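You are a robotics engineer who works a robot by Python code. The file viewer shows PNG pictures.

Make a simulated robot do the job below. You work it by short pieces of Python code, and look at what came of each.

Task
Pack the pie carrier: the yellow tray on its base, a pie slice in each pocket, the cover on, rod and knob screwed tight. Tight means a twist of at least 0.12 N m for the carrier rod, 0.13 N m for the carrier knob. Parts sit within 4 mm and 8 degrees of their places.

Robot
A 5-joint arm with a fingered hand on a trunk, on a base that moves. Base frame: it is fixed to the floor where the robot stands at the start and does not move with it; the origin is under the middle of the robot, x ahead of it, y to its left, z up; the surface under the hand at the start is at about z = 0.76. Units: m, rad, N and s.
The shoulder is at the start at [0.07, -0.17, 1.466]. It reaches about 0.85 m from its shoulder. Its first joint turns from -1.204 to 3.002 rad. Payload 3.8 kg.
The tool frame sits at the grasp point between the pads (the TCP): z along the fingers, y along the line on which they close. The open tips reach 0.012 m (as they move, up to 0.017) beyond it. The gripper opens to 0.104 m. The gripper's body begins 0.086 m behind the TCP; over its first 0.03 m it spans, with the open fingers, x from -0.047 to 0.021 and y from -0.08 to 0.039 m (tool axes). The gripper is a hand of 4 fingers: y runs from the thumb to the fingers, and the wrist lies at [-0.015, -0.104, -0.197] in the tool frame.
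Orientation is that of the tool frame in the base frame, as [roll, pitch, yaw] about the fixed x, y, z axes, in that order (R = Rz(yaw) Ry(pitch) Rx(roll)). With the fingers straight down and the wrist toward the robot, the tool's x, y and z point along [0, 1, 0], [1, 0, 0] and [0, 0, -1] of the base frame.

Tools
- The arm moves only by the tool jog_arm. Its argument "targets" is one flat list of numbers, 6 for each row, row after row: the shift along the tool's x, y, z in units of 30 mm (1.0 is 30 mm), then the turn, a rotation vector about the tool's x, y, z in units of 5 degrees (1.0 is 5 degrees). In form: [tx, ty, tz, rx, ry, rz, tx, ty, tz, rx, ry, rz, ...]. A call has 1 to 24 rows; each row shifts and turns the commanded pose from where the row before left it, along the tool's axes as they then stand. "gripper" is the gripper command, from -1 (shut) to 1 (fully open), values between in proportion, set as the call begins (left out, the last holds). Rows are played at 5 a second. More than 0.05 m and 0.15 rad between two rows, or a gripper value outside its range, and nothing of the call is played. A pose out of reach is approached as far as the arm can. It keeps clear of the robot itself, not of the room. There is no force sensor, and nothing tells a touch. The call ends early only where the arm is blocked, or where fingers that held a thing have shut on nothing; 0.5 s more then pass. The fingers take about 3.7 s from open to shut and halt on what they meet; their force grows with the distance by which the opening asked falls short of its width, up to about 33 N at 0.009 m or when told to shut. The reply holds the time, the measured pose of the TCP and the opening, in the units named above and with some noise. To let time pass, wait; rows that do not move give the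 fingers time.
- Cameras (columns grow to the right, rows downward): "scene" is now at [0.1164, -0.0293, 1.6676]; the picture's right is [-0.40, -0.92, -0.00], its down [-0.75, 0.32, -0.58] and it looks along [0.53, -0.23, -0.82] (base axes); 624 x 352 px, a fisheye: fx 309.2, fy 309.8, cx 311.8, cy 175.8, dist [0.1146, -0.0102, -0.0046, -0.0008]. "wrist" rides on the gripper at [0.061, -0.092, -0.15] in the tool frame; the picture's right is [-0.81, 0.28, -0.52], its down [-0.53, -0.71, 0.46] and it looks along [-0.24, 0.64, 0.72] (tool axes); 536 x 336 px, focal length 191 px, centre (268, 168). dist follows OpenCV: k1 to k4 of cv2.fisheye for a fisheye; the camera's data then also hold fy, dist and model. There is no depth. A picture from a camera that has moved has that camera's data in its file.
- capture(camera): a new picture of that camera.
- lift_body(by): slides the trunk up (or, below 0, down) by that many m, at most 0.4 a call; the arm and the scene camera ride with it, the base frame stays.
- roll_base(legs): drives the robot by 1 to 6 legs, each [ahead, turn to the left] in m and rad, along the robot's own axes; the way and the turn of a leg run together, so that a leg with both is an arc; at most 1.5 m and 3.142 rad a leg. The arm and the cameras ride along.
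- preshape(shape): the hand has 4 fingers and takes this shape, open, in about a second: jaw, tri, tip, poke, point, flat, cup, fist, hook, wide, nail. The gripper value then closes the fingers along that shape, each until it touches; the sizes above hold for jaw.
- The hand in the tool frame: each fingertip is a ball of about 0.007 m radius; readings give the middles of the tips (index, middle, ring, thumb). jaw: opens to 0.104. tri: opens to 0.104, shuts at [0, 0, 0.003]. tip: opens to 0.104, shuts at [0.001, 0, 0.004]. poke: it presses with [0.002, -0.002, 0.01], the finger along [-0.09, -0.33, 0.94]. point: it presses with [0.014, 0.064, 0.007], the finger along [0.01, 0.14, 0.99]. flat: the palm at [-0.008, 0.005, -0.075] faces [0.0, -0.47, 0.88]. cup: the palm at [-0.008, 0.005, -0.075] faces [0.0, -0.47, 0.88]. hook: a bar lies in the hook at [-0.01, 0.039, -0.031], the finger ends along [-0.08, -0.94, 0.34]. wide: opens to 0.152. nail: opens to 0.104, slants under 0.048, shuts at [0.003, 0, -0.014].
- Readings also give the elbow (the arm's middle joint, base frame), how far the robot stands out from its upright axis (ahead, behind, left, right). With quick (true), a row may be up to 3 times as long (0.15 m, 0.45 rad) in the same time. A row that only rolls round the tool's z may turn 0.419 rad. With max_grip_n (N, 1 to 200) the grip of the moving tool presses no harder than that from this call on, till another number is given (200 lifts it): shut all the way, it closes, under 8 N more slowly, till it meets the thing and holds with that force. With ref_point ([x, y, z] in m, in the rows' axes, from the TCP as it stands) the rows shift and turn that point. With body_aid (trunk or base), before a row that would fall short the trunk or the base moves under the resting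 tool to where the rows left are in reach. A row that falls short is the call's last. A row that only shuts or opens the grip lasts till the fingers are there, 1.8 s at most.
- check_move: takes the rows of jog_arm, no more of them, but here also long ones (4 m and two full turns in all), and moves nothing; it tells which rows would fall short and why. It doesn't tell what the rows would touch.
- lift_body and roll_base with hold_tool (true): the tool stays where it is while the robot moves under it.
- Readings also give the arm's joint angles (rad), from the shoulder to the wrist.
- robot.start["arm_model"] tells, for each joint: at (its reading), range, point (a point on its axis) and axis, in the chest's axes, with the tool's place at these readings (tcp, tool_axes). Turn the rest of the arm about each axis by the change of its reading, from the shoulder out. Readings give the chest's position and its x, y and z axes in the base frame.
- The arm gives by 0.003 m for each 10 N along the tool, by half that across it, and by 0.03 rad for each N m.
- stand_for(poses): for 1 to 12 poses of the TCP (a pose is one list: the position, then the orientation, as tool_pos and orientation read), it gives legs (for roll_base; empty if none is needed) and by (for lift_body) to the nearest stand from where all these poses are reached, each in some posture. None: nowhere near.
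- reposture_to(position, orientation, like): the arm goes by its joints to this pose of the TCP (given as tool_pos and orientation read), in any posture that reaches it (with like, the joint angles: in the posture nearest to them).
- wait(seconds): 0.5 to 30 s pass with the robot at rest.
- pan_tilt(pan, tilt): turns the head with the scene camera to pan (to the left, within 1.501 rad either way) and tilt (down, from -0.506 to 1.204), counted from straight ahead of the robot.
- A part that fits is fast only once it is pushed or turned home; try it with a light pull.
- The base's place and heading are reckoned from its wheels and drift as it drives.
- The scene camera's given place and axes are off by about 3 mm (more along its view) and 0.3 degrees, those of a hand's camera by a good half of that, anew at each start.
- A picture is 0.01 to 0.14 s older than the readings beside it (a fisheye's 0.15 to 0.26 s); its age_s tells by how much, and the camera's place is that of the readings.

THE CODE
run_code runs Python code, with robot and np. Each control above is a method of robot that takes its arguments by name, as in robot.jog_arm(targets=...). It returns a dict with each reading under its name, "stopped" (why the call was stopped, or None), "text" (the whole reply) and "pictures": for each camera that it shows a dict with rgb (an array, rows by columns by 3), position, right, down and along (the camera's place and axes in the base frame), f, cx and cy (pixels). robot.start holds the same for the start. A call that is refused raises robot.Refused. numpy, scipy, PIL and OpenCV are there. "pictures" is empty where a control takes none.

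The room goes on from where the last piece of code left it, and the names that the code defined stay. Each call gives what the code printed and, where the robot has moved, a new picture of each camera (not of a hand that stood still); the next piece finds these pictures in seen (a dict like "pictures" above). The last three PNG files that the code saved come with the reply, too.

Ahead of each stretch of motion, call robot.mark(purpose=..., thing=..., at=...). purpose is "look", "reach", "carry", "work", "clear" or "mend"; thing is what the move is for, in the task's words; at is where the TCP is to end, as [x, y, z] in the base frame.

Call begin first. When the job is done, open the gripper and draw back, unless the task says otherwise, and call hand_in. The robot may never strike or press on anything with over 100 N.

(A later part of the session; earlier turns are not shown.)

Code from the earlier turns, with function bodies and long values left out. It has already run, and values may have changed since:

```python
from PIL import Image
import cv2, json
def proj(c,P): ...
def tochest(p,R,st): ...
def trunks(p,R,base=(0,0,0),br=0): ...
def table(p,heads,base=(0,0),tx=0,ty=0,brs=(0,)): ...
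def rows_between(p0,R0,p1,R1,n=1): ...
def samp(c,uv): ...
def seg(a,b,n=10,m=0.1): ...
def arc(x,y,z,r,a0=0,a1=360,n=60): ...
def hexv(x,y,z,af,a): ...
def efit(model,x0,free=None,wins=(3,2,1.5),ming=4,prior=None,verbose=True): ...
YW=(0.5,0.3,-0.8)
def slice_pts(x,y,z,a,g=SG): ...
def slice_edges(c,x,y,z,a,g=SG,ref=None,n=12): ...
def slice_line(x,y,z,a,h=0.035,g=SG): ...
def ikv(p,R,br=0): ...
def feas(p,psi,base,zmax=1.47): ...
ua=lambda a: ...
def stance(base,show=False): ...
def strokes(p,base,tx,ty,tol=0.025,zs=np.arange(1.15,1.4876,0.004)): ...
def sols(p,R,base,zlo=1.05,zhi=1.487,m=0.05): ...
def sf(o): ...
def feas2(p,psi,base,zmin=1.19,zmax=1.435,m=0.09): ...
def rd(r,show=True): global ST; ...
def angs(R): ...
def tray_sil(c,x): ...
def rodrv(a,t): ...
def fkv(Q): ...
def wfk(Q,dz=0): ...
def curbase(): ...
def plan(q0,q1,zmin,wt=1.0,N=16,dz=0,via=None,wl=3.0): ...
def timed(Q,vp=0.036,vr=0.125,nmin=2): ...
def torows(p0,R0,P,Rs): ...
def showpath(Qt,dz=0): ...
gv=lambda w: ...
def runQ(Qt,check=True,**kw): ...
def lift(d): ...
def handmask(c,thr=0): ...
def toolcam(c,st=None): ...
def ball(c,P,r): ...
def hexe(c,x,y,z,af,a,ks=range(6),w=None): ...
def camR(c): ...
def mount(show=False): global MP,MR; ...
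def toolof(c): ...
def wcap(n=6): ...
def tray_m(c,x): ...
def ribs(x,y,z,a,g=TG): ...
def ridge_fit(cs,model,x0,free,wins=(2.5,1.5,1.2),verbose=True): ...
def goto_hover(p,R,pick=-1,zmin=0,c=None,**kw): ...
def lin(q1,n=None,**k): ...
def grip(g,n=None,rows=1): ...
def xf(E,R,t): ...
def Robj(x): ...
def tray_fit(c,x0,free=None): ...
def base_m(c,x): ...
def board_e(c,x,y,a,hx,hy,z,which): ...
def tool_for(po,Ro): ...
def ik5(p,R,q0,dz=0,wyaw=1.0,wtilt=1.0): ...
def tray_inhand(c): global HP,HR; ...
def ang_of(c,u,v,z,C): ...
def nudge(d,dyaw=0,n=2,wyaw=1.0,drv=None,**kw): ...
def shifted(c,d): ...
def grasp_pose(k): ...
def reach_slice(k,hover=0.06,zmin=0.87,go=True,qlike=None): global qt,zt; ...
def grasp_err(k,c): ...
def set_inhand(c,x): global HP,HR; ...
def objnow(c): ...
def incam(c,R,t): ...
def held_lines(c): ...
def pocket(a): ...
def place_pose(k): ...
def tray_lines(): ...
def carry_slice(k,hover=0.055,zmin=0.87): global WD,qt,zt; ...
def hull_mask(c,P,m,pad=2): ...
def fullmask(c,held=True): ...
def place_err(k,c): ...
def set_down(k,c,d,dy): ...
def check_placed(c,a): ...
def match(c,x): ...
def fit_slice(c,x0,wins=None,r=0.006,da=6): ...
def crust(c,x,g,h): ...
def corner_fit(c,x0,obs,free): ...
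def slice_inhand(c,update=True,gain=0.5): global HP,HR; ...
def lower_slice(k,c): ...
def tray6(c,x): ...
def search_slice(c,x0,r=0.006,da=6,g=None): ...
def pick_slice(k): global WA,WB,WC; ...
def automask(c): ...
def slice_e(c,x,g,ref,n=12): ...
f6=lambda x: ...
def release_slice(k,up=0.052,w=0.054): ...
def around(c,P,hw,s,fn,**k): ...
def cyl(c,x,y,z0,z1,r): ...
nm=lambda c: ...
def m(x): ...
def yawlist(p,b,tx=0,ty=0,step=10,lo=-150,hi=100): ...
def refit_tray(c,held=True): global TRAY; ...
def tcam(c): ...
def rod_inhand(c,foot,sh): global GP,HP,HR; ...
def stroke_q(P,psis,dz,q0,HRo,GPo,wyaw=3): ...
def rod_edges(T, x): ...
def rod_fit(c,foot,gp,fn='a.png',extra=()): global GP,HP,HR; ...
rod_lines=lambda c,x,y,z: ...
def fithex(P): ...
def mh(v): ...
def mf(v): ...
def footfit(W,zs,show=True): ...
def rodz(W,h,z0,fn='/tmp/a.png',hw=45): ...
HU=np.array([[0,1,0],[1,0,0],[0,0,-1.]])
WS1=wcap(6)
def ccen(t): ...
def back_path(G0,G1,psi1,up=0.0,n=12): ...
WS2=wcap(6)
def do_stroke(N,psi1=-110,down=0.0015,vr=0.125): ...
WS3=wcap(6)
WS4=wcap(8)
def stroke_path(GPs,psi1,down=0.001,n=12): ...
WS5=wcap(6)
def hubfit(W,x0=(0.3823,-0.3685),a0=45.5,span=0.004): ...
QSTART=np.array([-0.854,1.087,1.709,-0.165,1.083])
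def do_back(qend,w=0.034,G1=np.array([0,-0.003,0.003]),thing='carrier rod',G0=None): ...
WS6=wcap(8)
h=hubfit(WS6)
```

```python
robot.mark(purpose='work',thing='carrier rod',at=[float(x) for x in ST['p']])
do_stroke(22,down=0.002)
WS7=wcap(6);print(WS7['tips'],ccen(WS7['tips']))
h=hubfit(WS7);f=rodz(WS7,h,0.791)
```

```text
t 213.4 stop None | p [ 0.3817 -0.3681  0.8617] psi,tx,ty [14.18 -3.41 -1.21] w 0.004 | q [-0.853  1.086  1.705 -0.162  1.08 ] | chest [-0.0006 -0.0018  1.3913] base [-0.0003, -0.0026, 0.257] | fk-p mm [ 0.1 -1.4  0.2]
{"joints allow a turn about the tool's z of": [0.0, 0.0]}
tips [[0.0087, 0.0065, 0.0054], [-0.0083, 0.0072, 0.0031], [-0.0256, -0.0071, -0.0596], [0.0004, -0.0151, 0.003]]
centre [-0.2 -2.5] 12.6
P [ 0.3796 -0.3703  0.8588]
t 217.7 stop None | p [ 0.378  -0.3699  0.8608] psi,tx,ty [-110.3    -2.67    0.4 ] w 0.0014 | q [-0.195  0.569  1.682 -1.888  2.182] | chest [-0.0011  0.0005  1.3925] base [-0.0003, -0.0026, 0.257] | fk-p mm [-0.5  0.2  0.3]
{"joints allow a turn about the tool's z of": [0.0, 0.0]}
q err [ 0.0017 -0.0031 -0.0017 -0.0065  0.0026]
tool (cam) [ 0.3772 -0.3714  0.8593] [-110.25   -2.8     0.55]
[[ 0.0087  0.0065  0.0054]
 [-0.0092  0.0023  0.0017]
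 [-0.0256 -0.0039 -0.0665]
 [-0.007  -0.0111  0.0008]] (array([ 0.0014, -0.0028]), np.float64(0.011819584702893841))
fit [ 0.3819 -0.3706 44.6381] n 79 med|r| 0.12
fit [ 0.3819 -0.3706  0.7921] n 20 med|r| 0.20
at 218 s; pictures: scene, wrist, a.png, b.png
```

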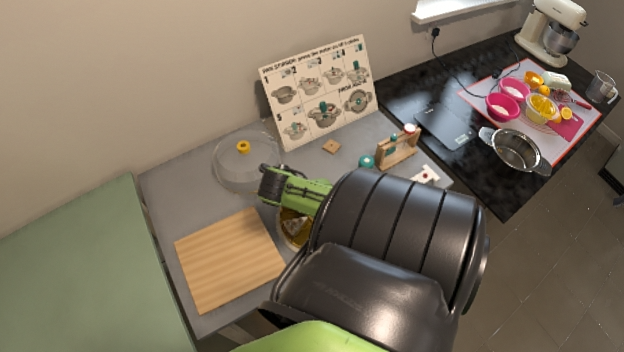

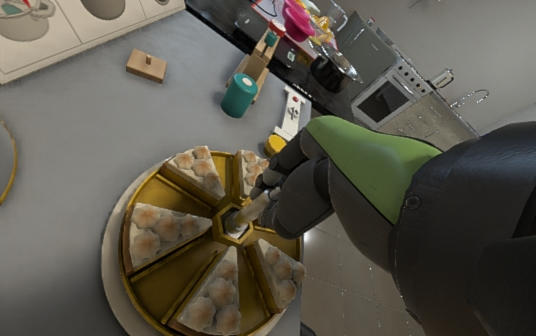

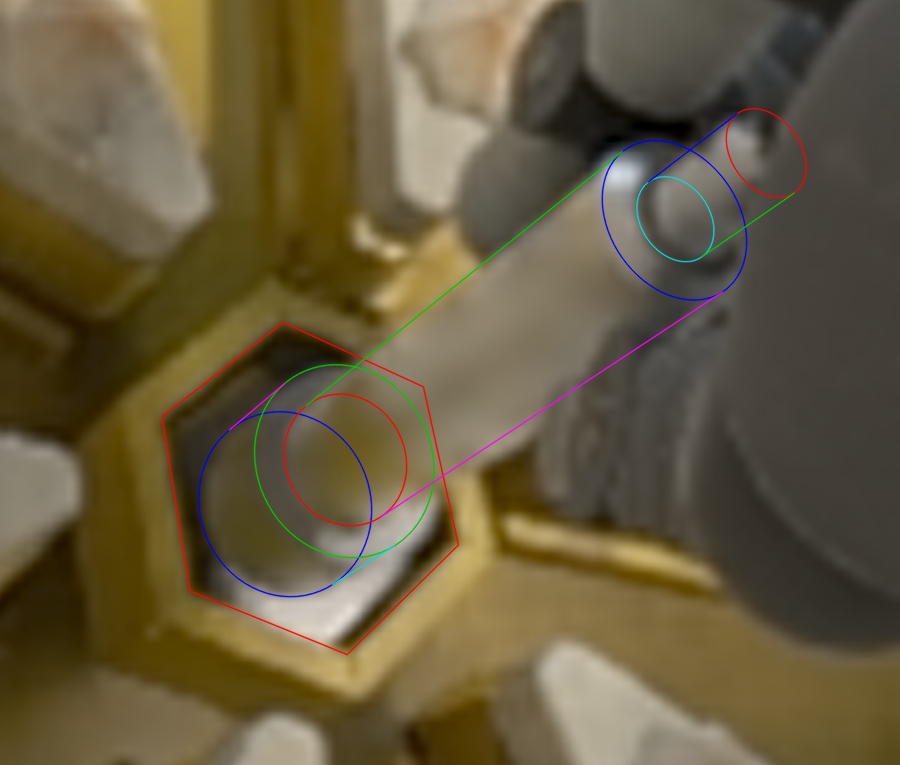

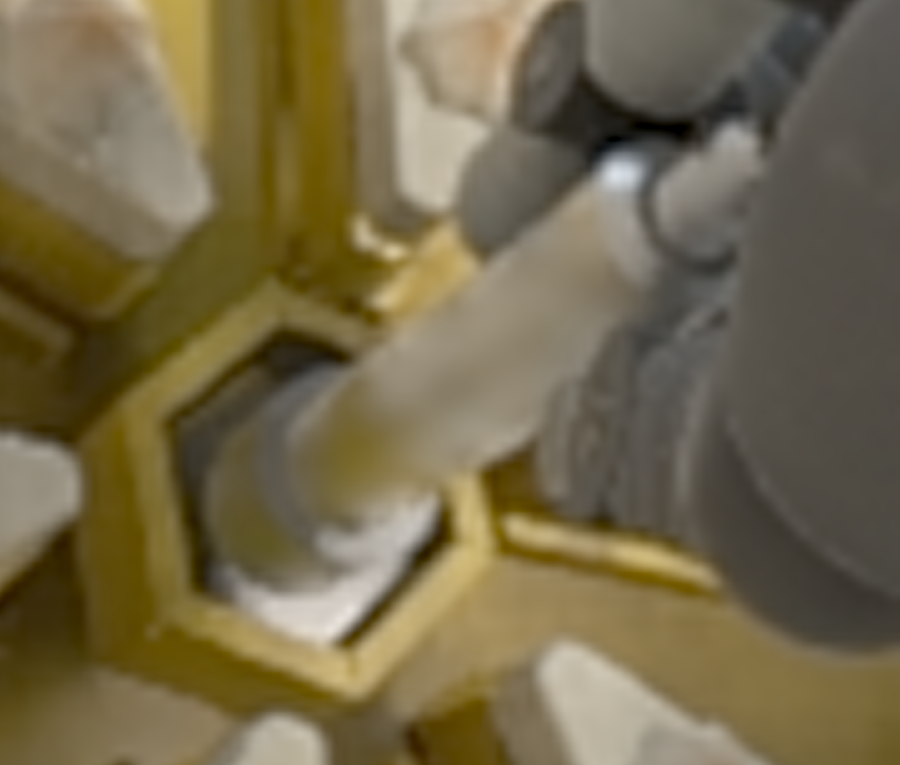

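```python
do_back(QSTART)
WS8=wcap(8);print(WS8['tips'])
h=hubfit(WS8);f=rodz(WS8,h,0.789)
print('rod in tool',WS8['tR'].T@(np.r_[h[:2],0.856]-WS8['tp']))
def unroll(W,h,z0,r=0.0075,half=75):
    c=W;d=c['position'][:2]-h[:2];an=np.degrees(np.arctan2(d[1],d[0]))
    A=np.radians(an+np.linspace(-half,half,151));Z=z0+np.linspace(0.0865,0.017,300)
    P=np.stack(np.broadcast_arrays(h[0]+r*np.cos(A)[None],h[1]+r*np.sin(A)[None],Z[:,None]),-1)
    uv=proj(c,P.reshape(-1,3)).reshape(300,151,2).astype(np.float32)
    return cv2.remap(c['rgb'].astype(np.float32),uv[...,0],uv[...,1],cv2.INTER_CUBIC)
def strip(Ws,zs,fn):
    U=[unroll(W,hubfit(W),z) for W,z in zip(Ws,zs)];U=[u/u.mean()*120 for u in U];M=np.mean(U,0)
    top=np.hstack([np.pad(np.clip((u-120)*1.6+130,0,255),((0,4),(0,4),(0,0))) for u in U])
    bot=np.hstack([np.pad(np.clip((u-M)*6+128,0,255),((0,4),(0,4),(0,0))) for u in U])
    Image.fromarray(np.vstack([top,bot]).astype(np.uint8)).resize((int(top.shape[1]*1.4),int(608*1.4))).save(fn)
strip([WS2,WS4,WS6,WS8],[0.7901,0.7897,0.7893,f[2]],'/tmp/c.png')
```

```text
dev [1.3 1.  2.9]
t 222.9 stop None | p [ 0.3839 -0.3682  0.8631] psi,tx,ty [14.46 -3.59 -1.15] w 0.0344 | q [-0.853  1.089  1.705 -0.157  1.077] | chest [-0.0001 -0.0007  1.392 ] base [-0.0003, -0.0026, 0.257] | fk-p mm [-0.6  0.4  0.4]
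{"joints allow a turn about the tool's z of": [0.0, 0.0]}
q err [ 0.001  0.002 -0.004  0.008 -0.006]
tool (cam) [ 0.3832 -0.3678  0.8623] [14.6  -3.63 -1.27]
[[ 0.0089  0.0244  0.0043]
 [-0.0081  0.0244  0.0028]
 [-0.0243 -0.0067 -0.0549]
 [-0.0004 -0.0249  0.0029]]
fit [ 0.3817 -0.3678 45.5067] n 72 med|r| 0.10
fit [ 0.3817 -0.3678  0.7889] n 23 med|r| 0.10
rod in tool [ 0.0006 -0.0019  0.0062]
fit [ 0.3825 -0.3669 44.8666] n 66 med|r| 0.10
fit [ 0.3823 -0.3671 45.6737] n 65 med|r| 0.10
fit [ 0.3823 -0.3677 46.2035] n 68 med|r| 0.10
fit [ 0.3817 -0.3678 45.5067] n 72 med|r| 0.10
at 223 s; pictures: scene, wrist, a.png, b.png, c.png
```

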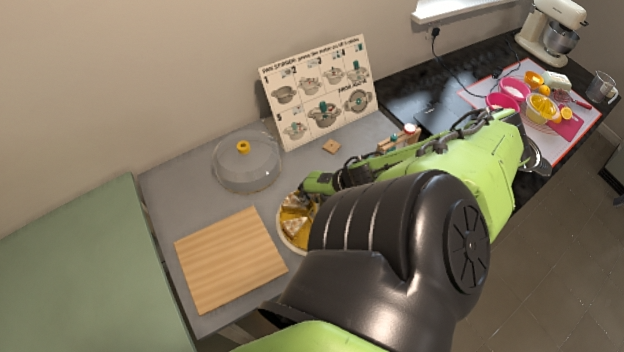

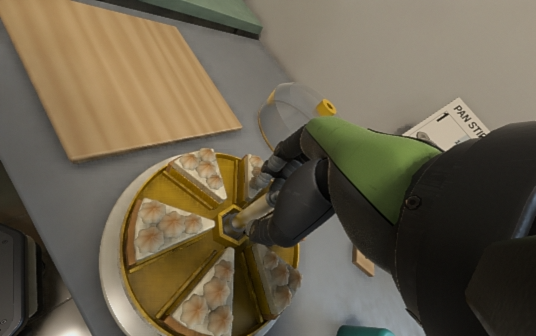

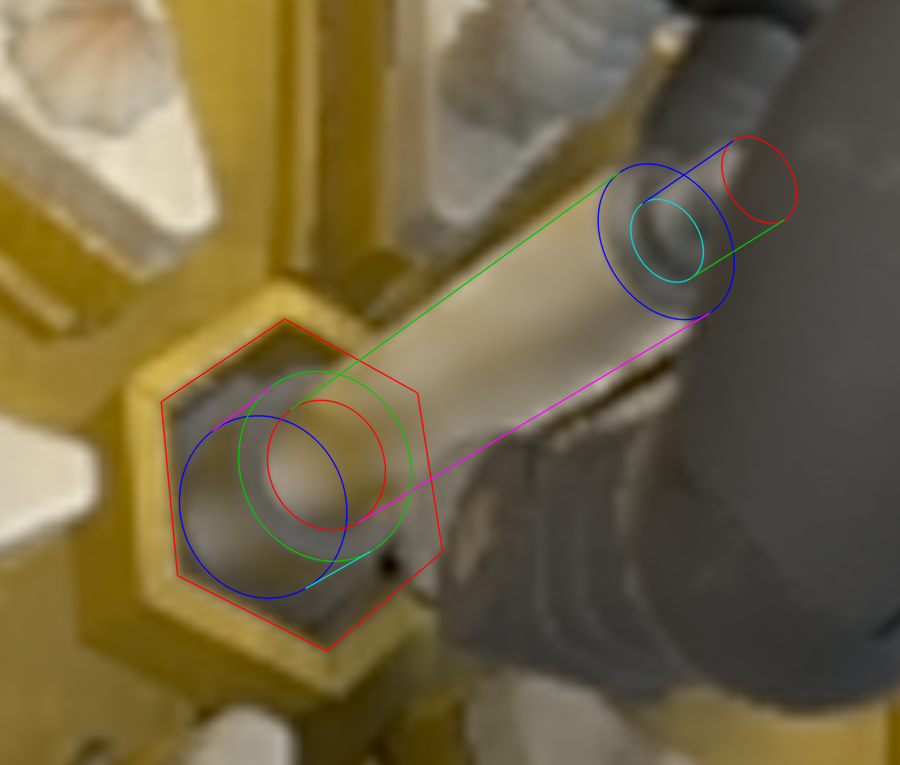

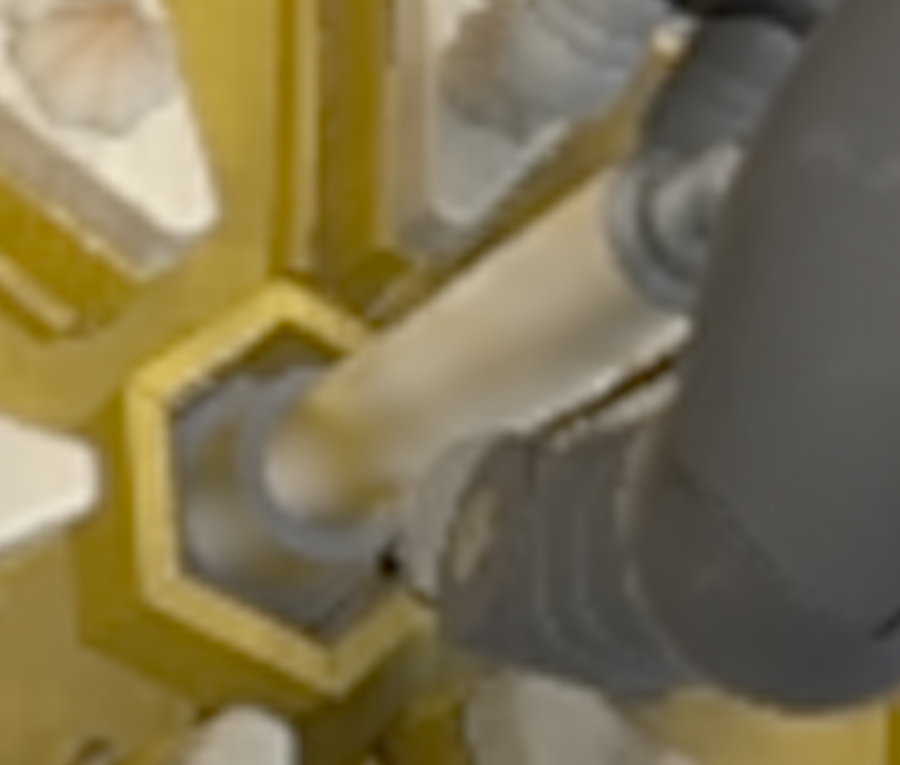

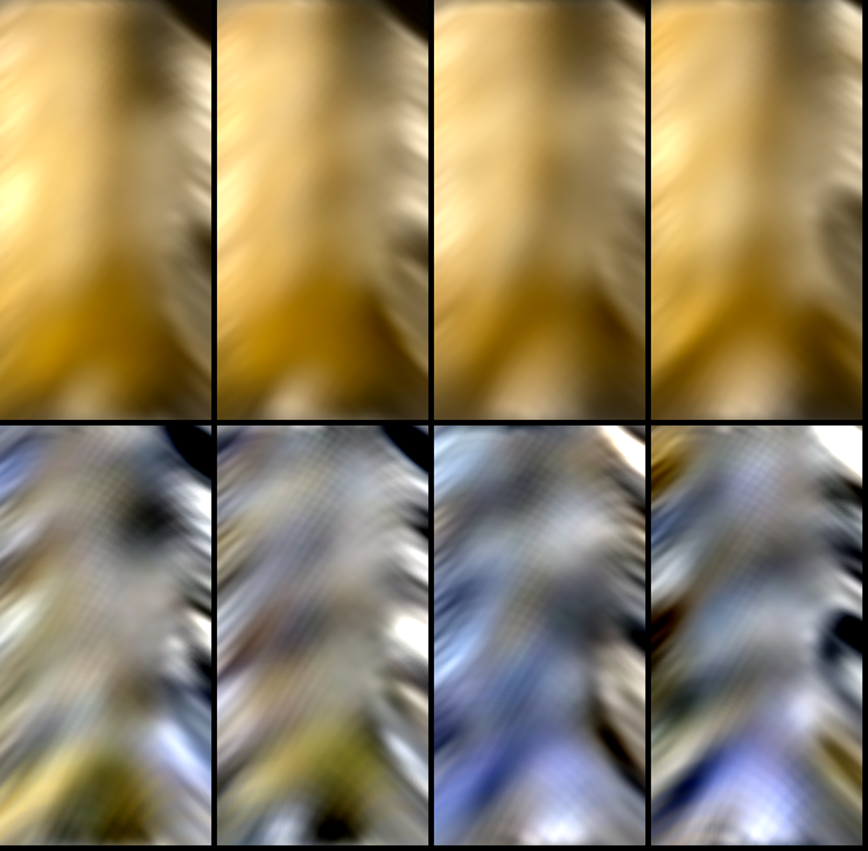

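```python
robot.mark(purpose='work',thing='carrier rod',at=[float(x) for x in ST['p']])
do_stroke(22,down=0.002)
WS9=wcap(6);print(WS9['tips'],ccen(WS9['tips']))
h=hubfit(WS9);f=rodz(WS9,h,0.791);print('rod in tool',WS9['tR'].T@(np.r_[h[:2],0.856]-WS9['tp']))
```

```text
t 224.8 stop None | p [ 0.3818 -0.3674  0.8618] psi,tx,ty [14.35 -3.59 -1.15] w 0.0065 | q [-0.853  1.086  1.705 -0.157  1.077] | chest [-0.0001 -0.0005  1.392 ] base [-0.0003, -0.0026, 0.257] | fk-p mm [0.7 0.  1.2]
{"joints allow a turn about the tool's z of": [0.0, 0.0]}
tips [[0.009, 0.0063, 0.0042], [-0.0107, 0.0066, 0.0026], [-0.025, -0.0068, -0.0611], [0.0002, -0.0147, 0.0027]]
centre [-1.  -1.9] 12.9
P [ 0.3811 -0.3688  0.8599]
t 229.2 stop None | p [ 0.3819 -0.3721  0.8615] psi,tx,ty [-110.08   -2.73    0.63] w 0.0054 | q [-0.185  0.572  1.677 -1.887  2.173] | chest [-0.0002 -0.0002  1.392 ] base [-0.0003, -0.0026, 0.257] | fk-p mm [0.7 1.  0.7]
{"joints allow a turn about the tool's z of": [0.0, 0.0]}
q err [ 0.0054  0.0011 -0.003  -0.0044 -0.0027]
tool (cam) [ 0.3828 -0.3729  0.8615] [-110.04   -2.68    0.61]
[[ 0.006   0.0061  0.004 ]
 [-0.0098  0.0075  0.0047]
 [-0.0251 -0.0045 -0.0652]
 [-0.0049 -0.0145  0.0022]] (array([-0.0027, -0.0025]), np.float64(0.012226614574439944))
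fit [ 0.3821 -0.3709 45.2374] n 78 med|r| 0.10
fit [ 0.3821 -0.3709  0.7913] n 23 med|r| 0.40
rod in tool [-0.0014 -0.0019  0.0055]
at 229 s; pictures: scene, wrist, a.png, b.png
```

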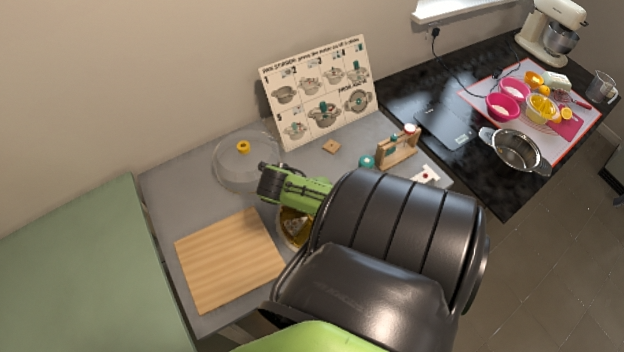

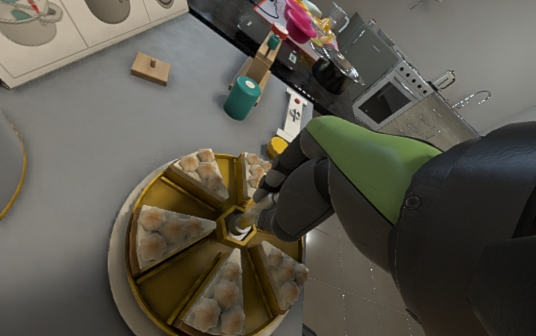

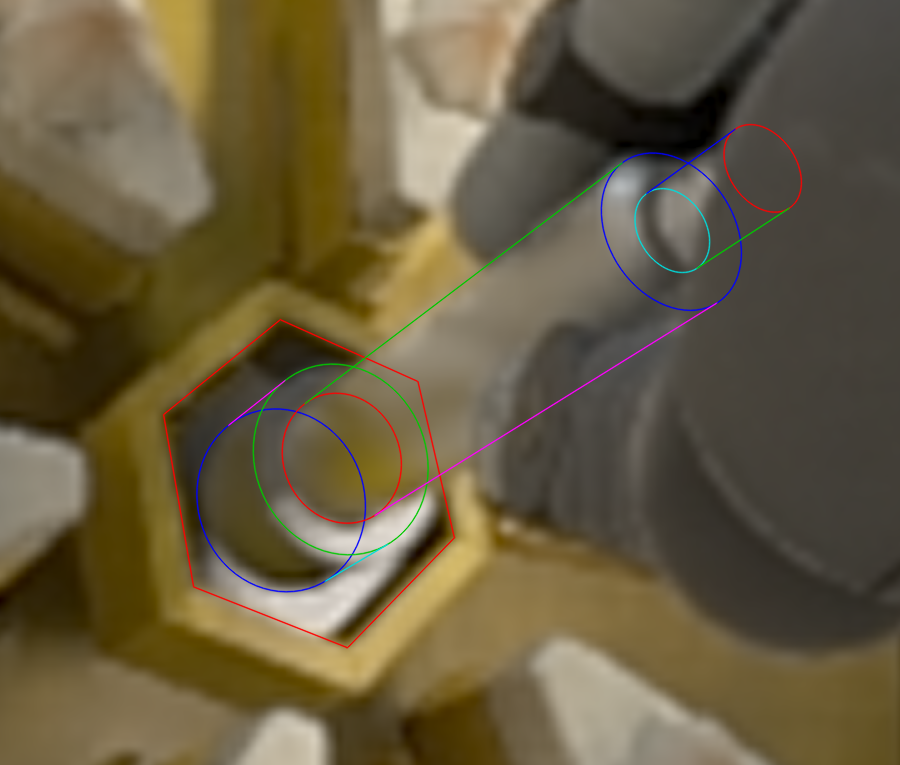

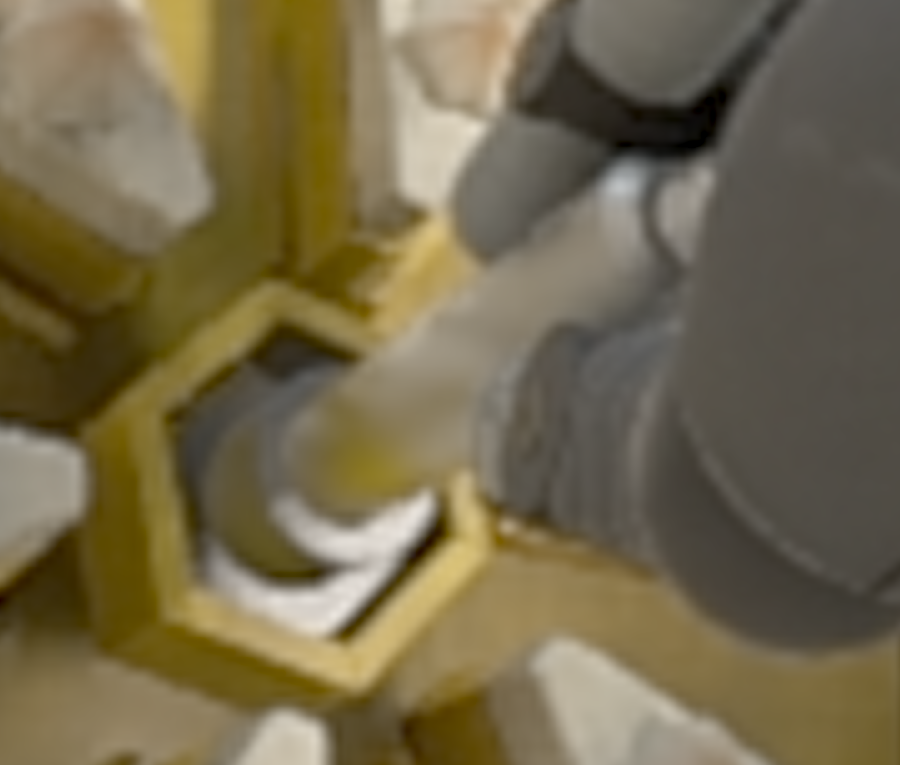

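```python
do_back(QSTART)
WS10=wcap(10);print(WS10['tips'])
h=hubfit(WS10);f=rodz(WS10,h,0.789)
print('rod in tool',WS10['tR'].T@(np.r_[h[:2],0.856]-WS10['tp']))
def shz(W,z0=0.877):
    h=hubfit(W);c=nm(W);d=h[:2]-c['position'][:2];an=np.degrees(np.arctan2(-d[1],-d[0]))
    a=efit(lambda v:[(c,arc(v[0],v[1],v[2],0.0075,an-60,an+45,24),YW)],[h[0],h[1],z0],[2],wins=(2,1.5,1,1),verbose=False)
    b=efit(lambda v:[(c,arc(v[0],v[1],v[2],0.011,an-60,an+45,24),YW)],[h[0],h[1],z0-0.071],[2],wins=(1.5,1,1),verbose=False,ming=2)
    return a[2],b[2]
for W in (WS2,WS4,WS6,WS8,WS10): print(np.round(shz(W),4))
for W in (WS1,WS3,WS5,WS7,WS9): print(np.round(shz(W,0.879),4))
```

```text
dev [2.7 1.  1.1]
t 234.3 stop None | p [ 0.3822 -0.3681  0.861 ] psi,tx,ty [14.17 -3.64 -0.98] w 0.0343 | q [-0.852  1.082  1.702 -0.154  1.077] | chest [-0.0001 -0.0007  1.392 ] base [-0.0003, -0.0026, 0.257] | fk-p mm [-0.3  0.5  1.1]
{"joints allow a turn about the tool's z of": [0.0, 0.0]}
q err [ 0.002 -0.005 -0.007  0.011 -0.006]
tool (cam) [ 0.3834 -0.3674  0.8621] [14.22 -3.71 -1.02]
[[ 0.0091  0.0238  0.0037]
 [-0.0094  0.0236  0.004 ]
 [-0.0256 -0.0065 -0.0545]
 [-0.0012 -0.025   0.0029]]
fit [ 0.3836 -0.3676 46.1596] n 68 med|r| 0.10
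fit [ 0.3836 -0.3676  0.7885] n 22 med|r| 0.08
rod in tool [-0.0001 -0.0003  0.0061]
fit [ 0.3825 -0.3669 44.8666] n 66 med|r| 0.10
[0.8772 0.8067]
fit [ 0.3823 -0.3671 45.6737] n 65 med|r| 0.10
[0.8769 0.8065]
fit [ 0.3823 -0.3677 46.2035] n 68 med|r| 0.10
[0.8763 0.8063]
fit [ 0.3817 -0.3678 45.5067] n 72 med|r| 0.10
[0.8762 0.8058]
fit [ 0.3836 -0.3676 46.1596] n 68 med|r| 0.10
[0.8763 0.8055]
fit [ 0.3814 -0.3696 45.12  ] n 72 med|r| 0.10
[0.8777 0.8096]
fit [ 0.3814 -0.3696 45.8859] n 77 med|r| 0.10
[0.8795 0.8098]
fit [ 0.3825 -0.37   44.9447] n 77 med|r| 0.11
[0.879  0.8089]
fit [ 0.3819 -0.3706 44.6381] n 79 med|r| 0.12
[0.8782 0.8089]
fit [ 0.3821 -0.3709 45.2374] n 78 med|r| 0.10
[0.879  0.8079]
at 234 s; pictures: scene, wrist, a.png, b.png
```

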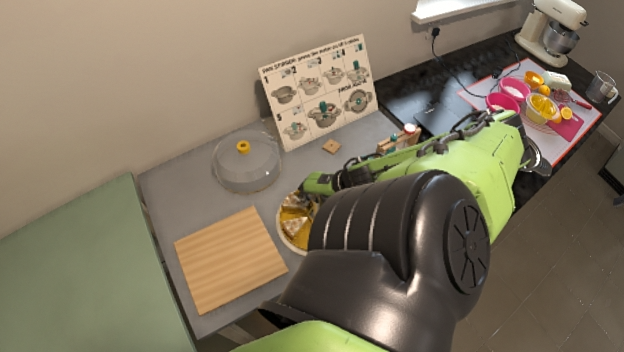

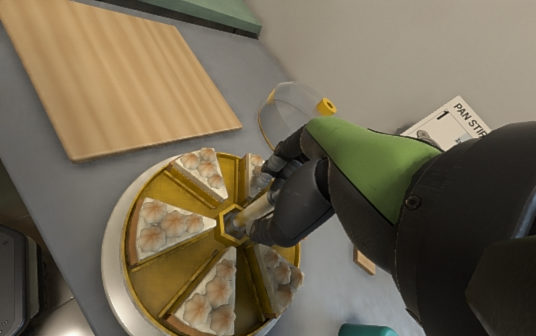

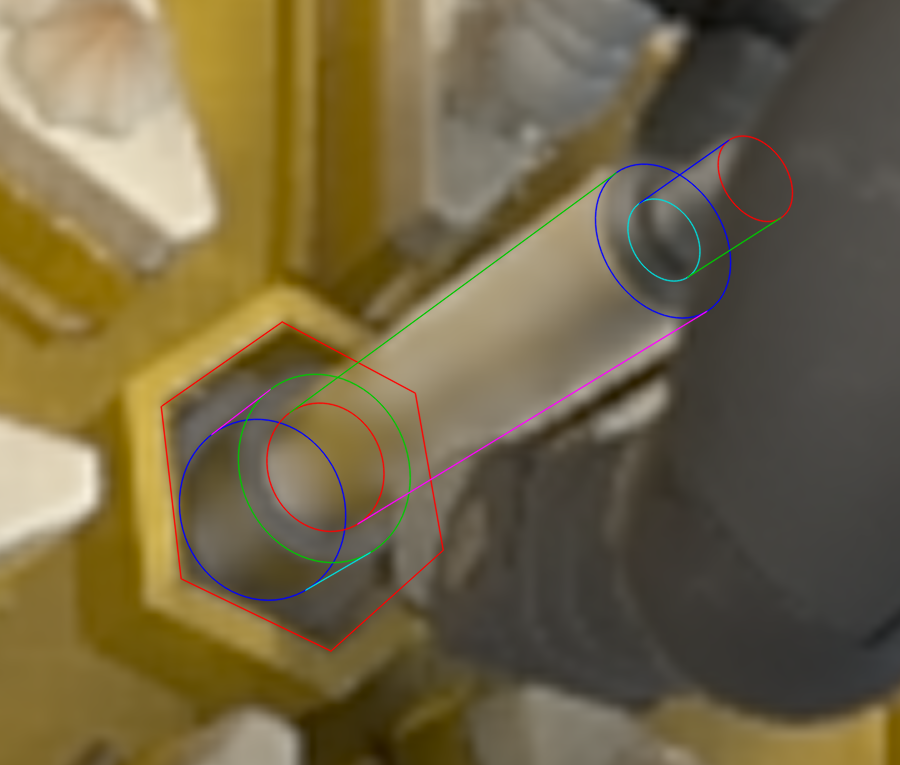

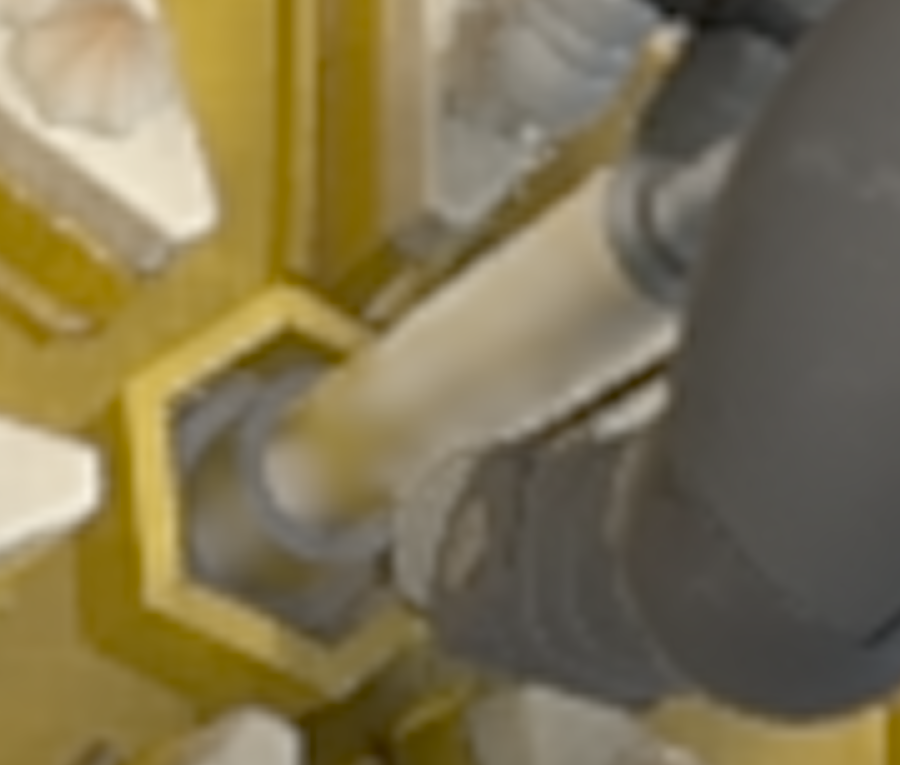

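```python
robot.mark(purpose='work',thing='carrier rod',at=[float(x) for x in ST['p']])
do_stroke(30,down=0.002)
WS11=wcap(6);print(WS11['tips'],ccen(WS11['tips']))
h=hubfit(WS11);f=rodz(WS11,h,0.791);print('rod in tool',WS11['tR'].T@(np.r_[h[:2],0.856]-WS11['tp']))
```

```text
t 236.2 stop None | p [ 0.3807 -0.3692  0.8616] psi,tx,ty [14.01 -3.47 -1.21] w 0.0053 | q [-0.852  1.08   1.7   -0.157  1.077] | chest [-0.0006 -0.0008  1.3921] base [-0.0003, -0.0026, 0.257] | fk-p mm [ 0.1  0.1 -0.2]
{"joints allow a turn about the tool's z of": [0.0, 0.0]}
tips [[0.0098, 0.0064, 0.0044], [-0.0089, 0.0053, 0.0031], [-0.0247, -0.0068, -0.0606], [0.0025, -0.0132, 0.0018]]
centre [ 0.9 -1.4] 11.9
P [ 0.3794 -0.3686  0.8583]
t 240.4 stop None | p [ 0.3808 -0.369   0.8609] psi,tx,ty [-109.78   -2.55    0.4 ] w 0.0033 | q [-0.195  0.569  1.691 -1.888  2.173] | chest [ 0.0021 -0.0001  1.3916] base [-0.0003, -0.0026, 0.257] | fk-p mm [0.7 1.  0.1]
{"joints allow a turn about the tool's z of": [0.0, 0.0]}
q err [ 0.0036  0.0013  0.0059 -0.0082 -0.0072]
tool (cam) [ 0.3809 -0.3698  0.8618] [-109.65   -2.57    0.43]
[[ 0.0083  0.0065  0.0044]
 [-0.0113  0.0064  0.0027]
 [-0.0249 -0.0034 -0.0658]
 [-0.0001 -0.0121  0.0026]] (array([-0.0015, -0.0003]), np.float64(0.011892181192561708))
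fit [ 0.3818 -0.3705 44.4653] n 75 med|r| 0.18
fit [ 0.3818 -0.3705  0.7912] n 22 med|r| 0.30
rod in tool [0.001  0.0001 0.0059]
at 240 s; pictures: scene, wrist, a.png, b.png
```

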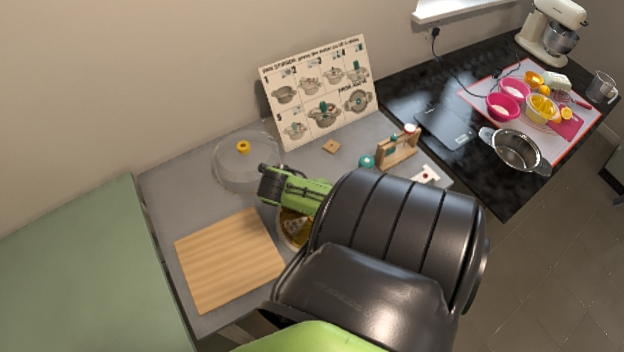

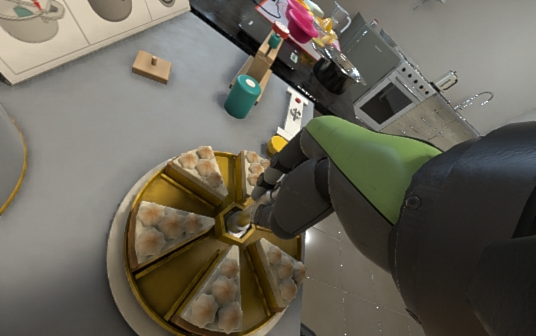

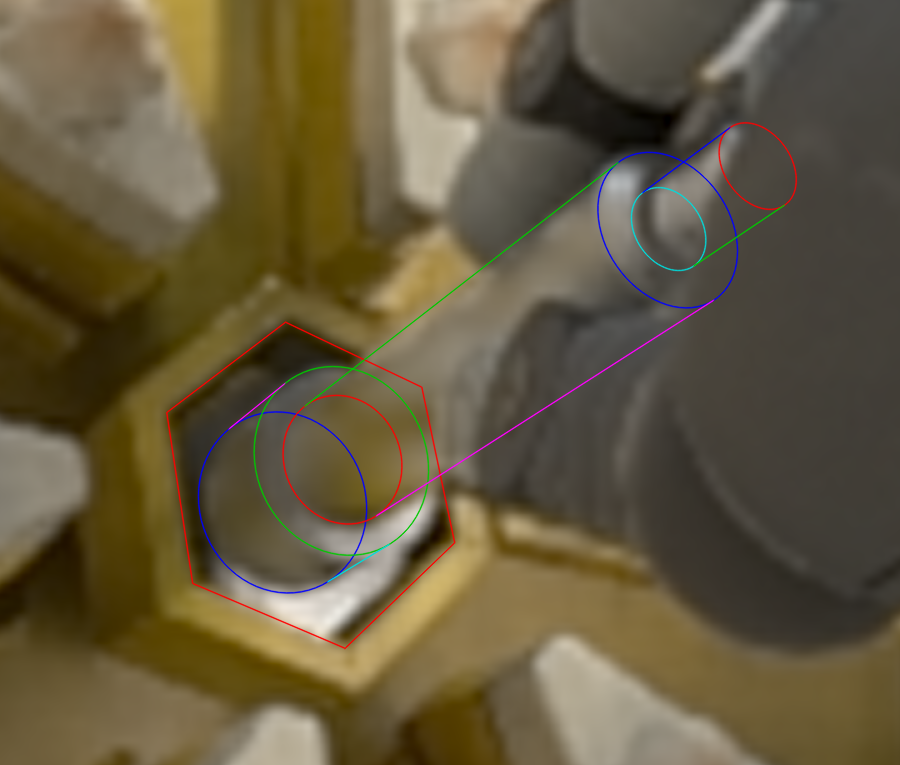

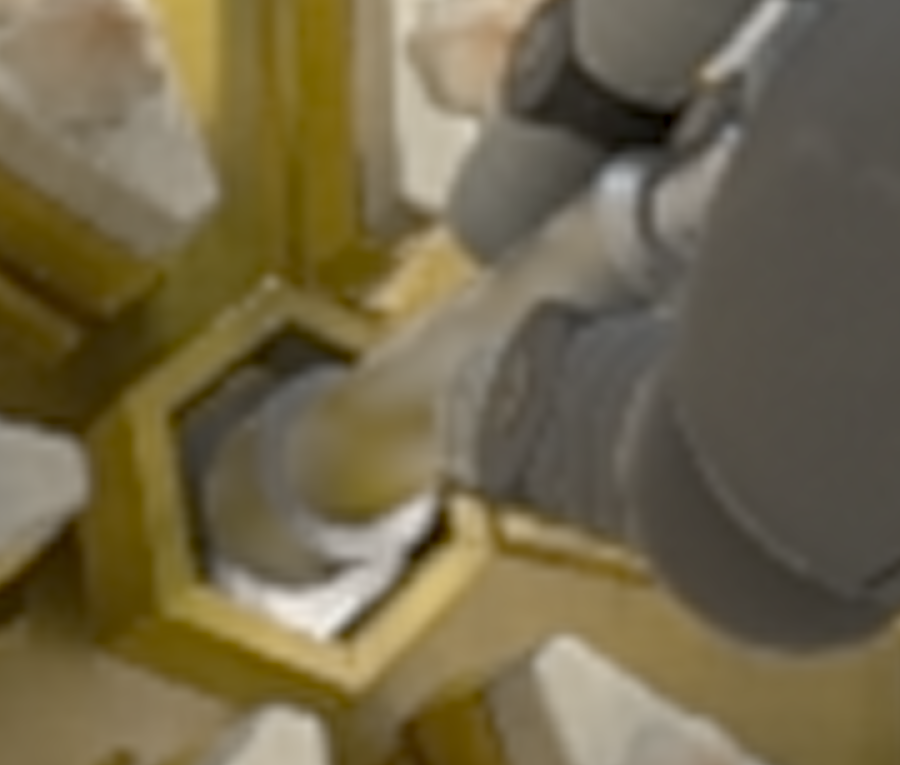

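```python
do_back(QSTART)
WS12=wcap(10);print(WS12['tips'])
h=hubfit(WS12);f=rodz(WS12,h,0.7885)
print('rod in tool',WS12['tR'].T@(np.r_[h[:2],0.856]-WS12['tp']))
print(np.round(shz(WS12),4),np.round(shz(WS11,0.878),4))
```

```text
dev [2.1 2.1 1.2]
t 245.4 stop None | p [ 0.3806 -0.3673  0.8611] psi,tx,ty [14.05 -3.59 -0.98] w 0.0359 | q [-0.852  1.079  1.702 -0.157  1.073] | chest [ 0.0007 -0.0004  1.392 ] base [-0.0003, -0.0026, 0.257] | fk-p mm [ 1.2 -0.3  0.2]
{"joints allow a turn about the tool's z of": [0.0, 0.0]}
q err [ 0.002 -0.008 -0.007  0.008 -0.01 ]
tool (cam) [ 0.3811 -0.3651  0.8601] [14.13 -3.65 -1.11]
[[ 0.0084  0.0249  0.0043]
 [-0.0089  0.0242  0.0038]
 [-0.0257 -0.0068 -0.0535]
 [ 0.0003 -0.0249  0.0029]]
fit [ 0.3813 -0.3649 45.8065] n 69 med|r| 0.10
fit [ 0.3813 -0.3649  0.7882] n 23 med|r| 0.10
rod in tool [0.0001 0.     0.0041]
fit [ 0.3813 -0.3649 45.8065] n 69 med|r| 0.10
fit [ 0.3818 -0.3705 44.4653] n 75 med|r| 0.18
[0.8752 0.8048] [0.878  0.8084]
at 245 s; pictures: scene, wrist, a.png, b.png
```

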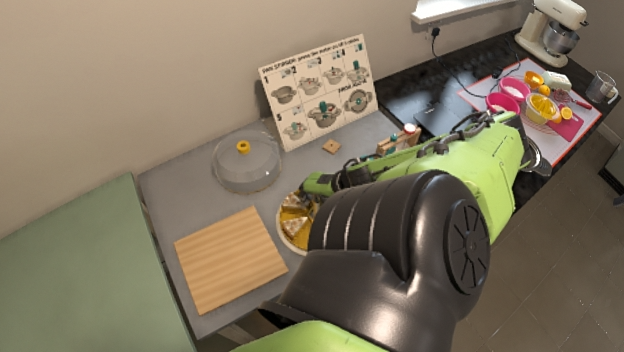

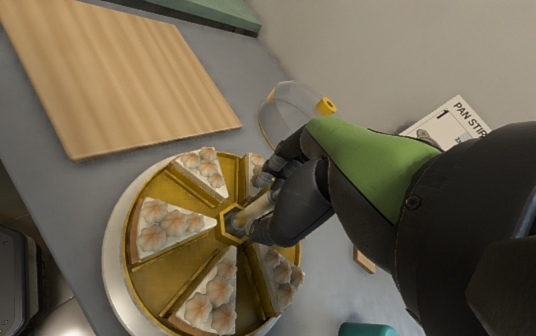

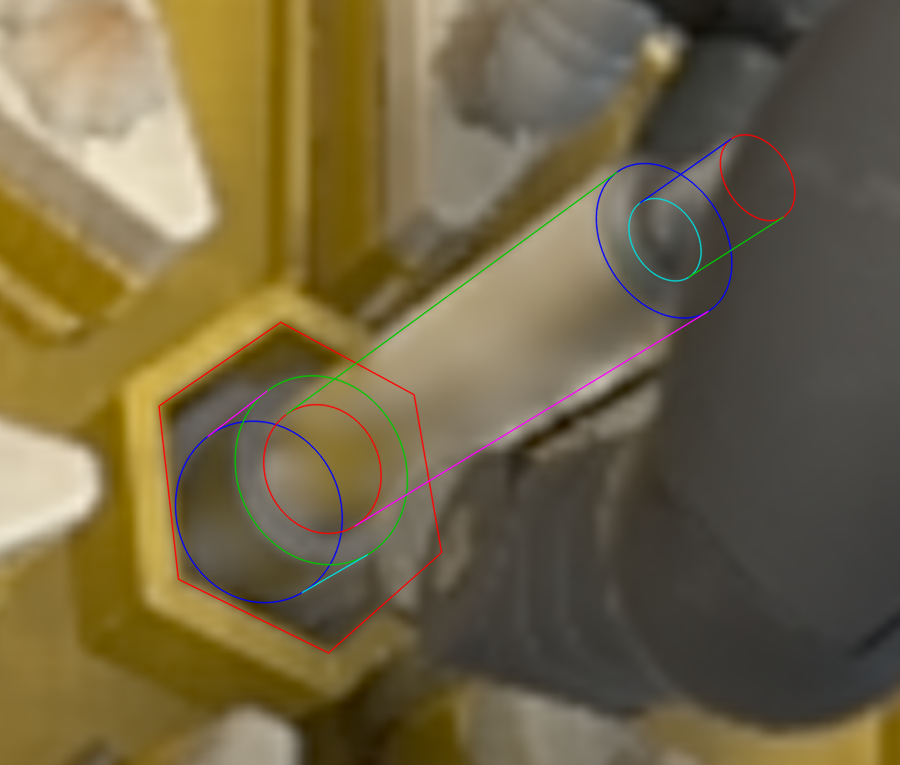

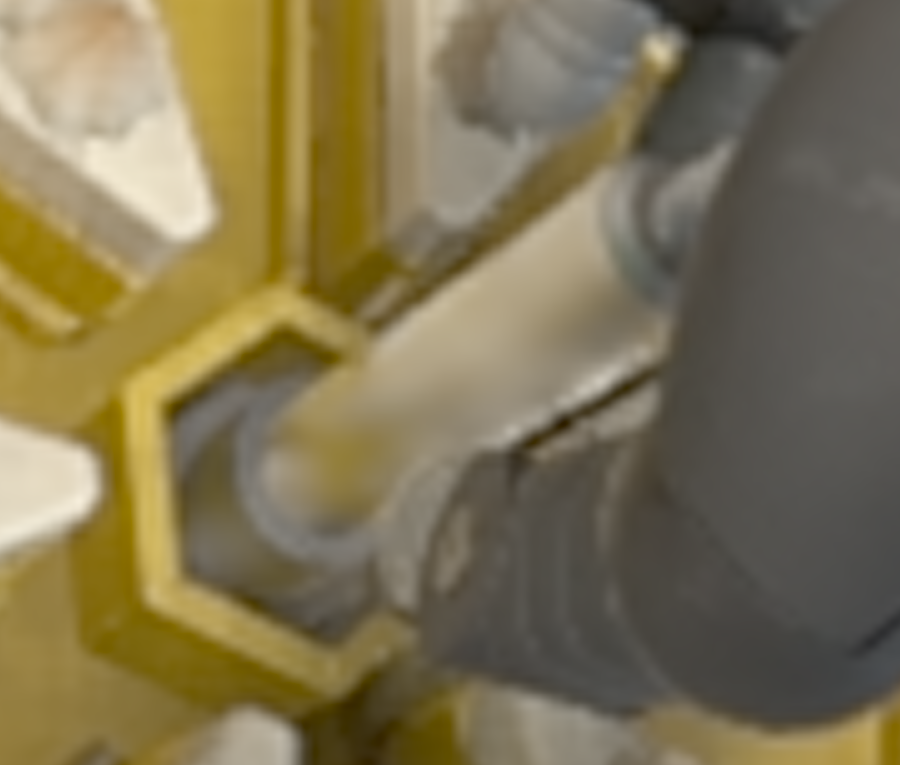

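```python
robot.mark(purpose='work',thing='carrier rod',at=[float(x) for x in ST['p']])
do_stroke(30,down=0.002)
WS13=wcap(6);print(WS13['tips'],ccen(WS13['tips']))
h=hubfit(WS13);f=rodz(WS13,h,0.7905);print('rod in tool',WS13['tR'].T@(np.r_[h[:2],0.856]-WS13['tp']))
```

```text
t 247.7 stop None | p [ 0.3809 -0.3677  0.8609] psi,tx,ty [14.   -3.59 -0.98] w 0.007 | q [-0.85   1.077  1.702 -0.161  1.075] | chest [ 0.0008 -0.0006  1.392 ] base [-0.0003, -0.0026, 0.257] | fk-p mm [ 1.3 -0.3  0.1]
{"joints allow a turn about the tool's z of": [0.0, 0.0]}
tips [[0.0101, 0.0063, 0.0024], [-0.0067, 0.0078, 0.0027], [-0.0249, -0.0075, -0.0609], [0.0008, -0.0135, 0.0016]]
centre [ 0.9 -1.5] 12.0
P [ 0.3807 -0.3675  0.8579]
t 252.1 stop None | p [ 0.3765 -0.3641  0.8578] psi,tx,ty [-110.13   -2.27    0.46] w 0.0036 | q [-0.197  0.562  1.689 -1.888  2.18 ] | chest [-0.0006  0.0007  1.3914] base [-0.0003, -0.0026, 0.257] | fk-p mm [ 0.4 -1.1  1. ]
{"joints allow a turn about the tool's z of": [0.0, 0.0]}
q err [ 0.0012 -0.0045  0.0031 -0.0081 -0.0005]
tool (cam) [ 0.3767 -0.367   0.8598] [-110.01   -2.36    0.4 ]
[[ 0.015   0.0063  0.0024]
 [-0.0078  0.0043  0.002 ]
 [-0.0246 -0.004  -0.0665]
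 [ 0.0016 -0.0109  0.001 ]] (array([0.004 , 0.0011]), np.float64(0.012205213457104366))
fit [ 0.381  -0.3711 44.8513] n 76 med|r| 0.10
fit [ 0.381  -0.3711  0.7911] n 20 med|r| 0.25
rod in tool [0.0054 0.0022 0.0039]
at 252 s; pictures: scene, wrist, a.png, b.png
```

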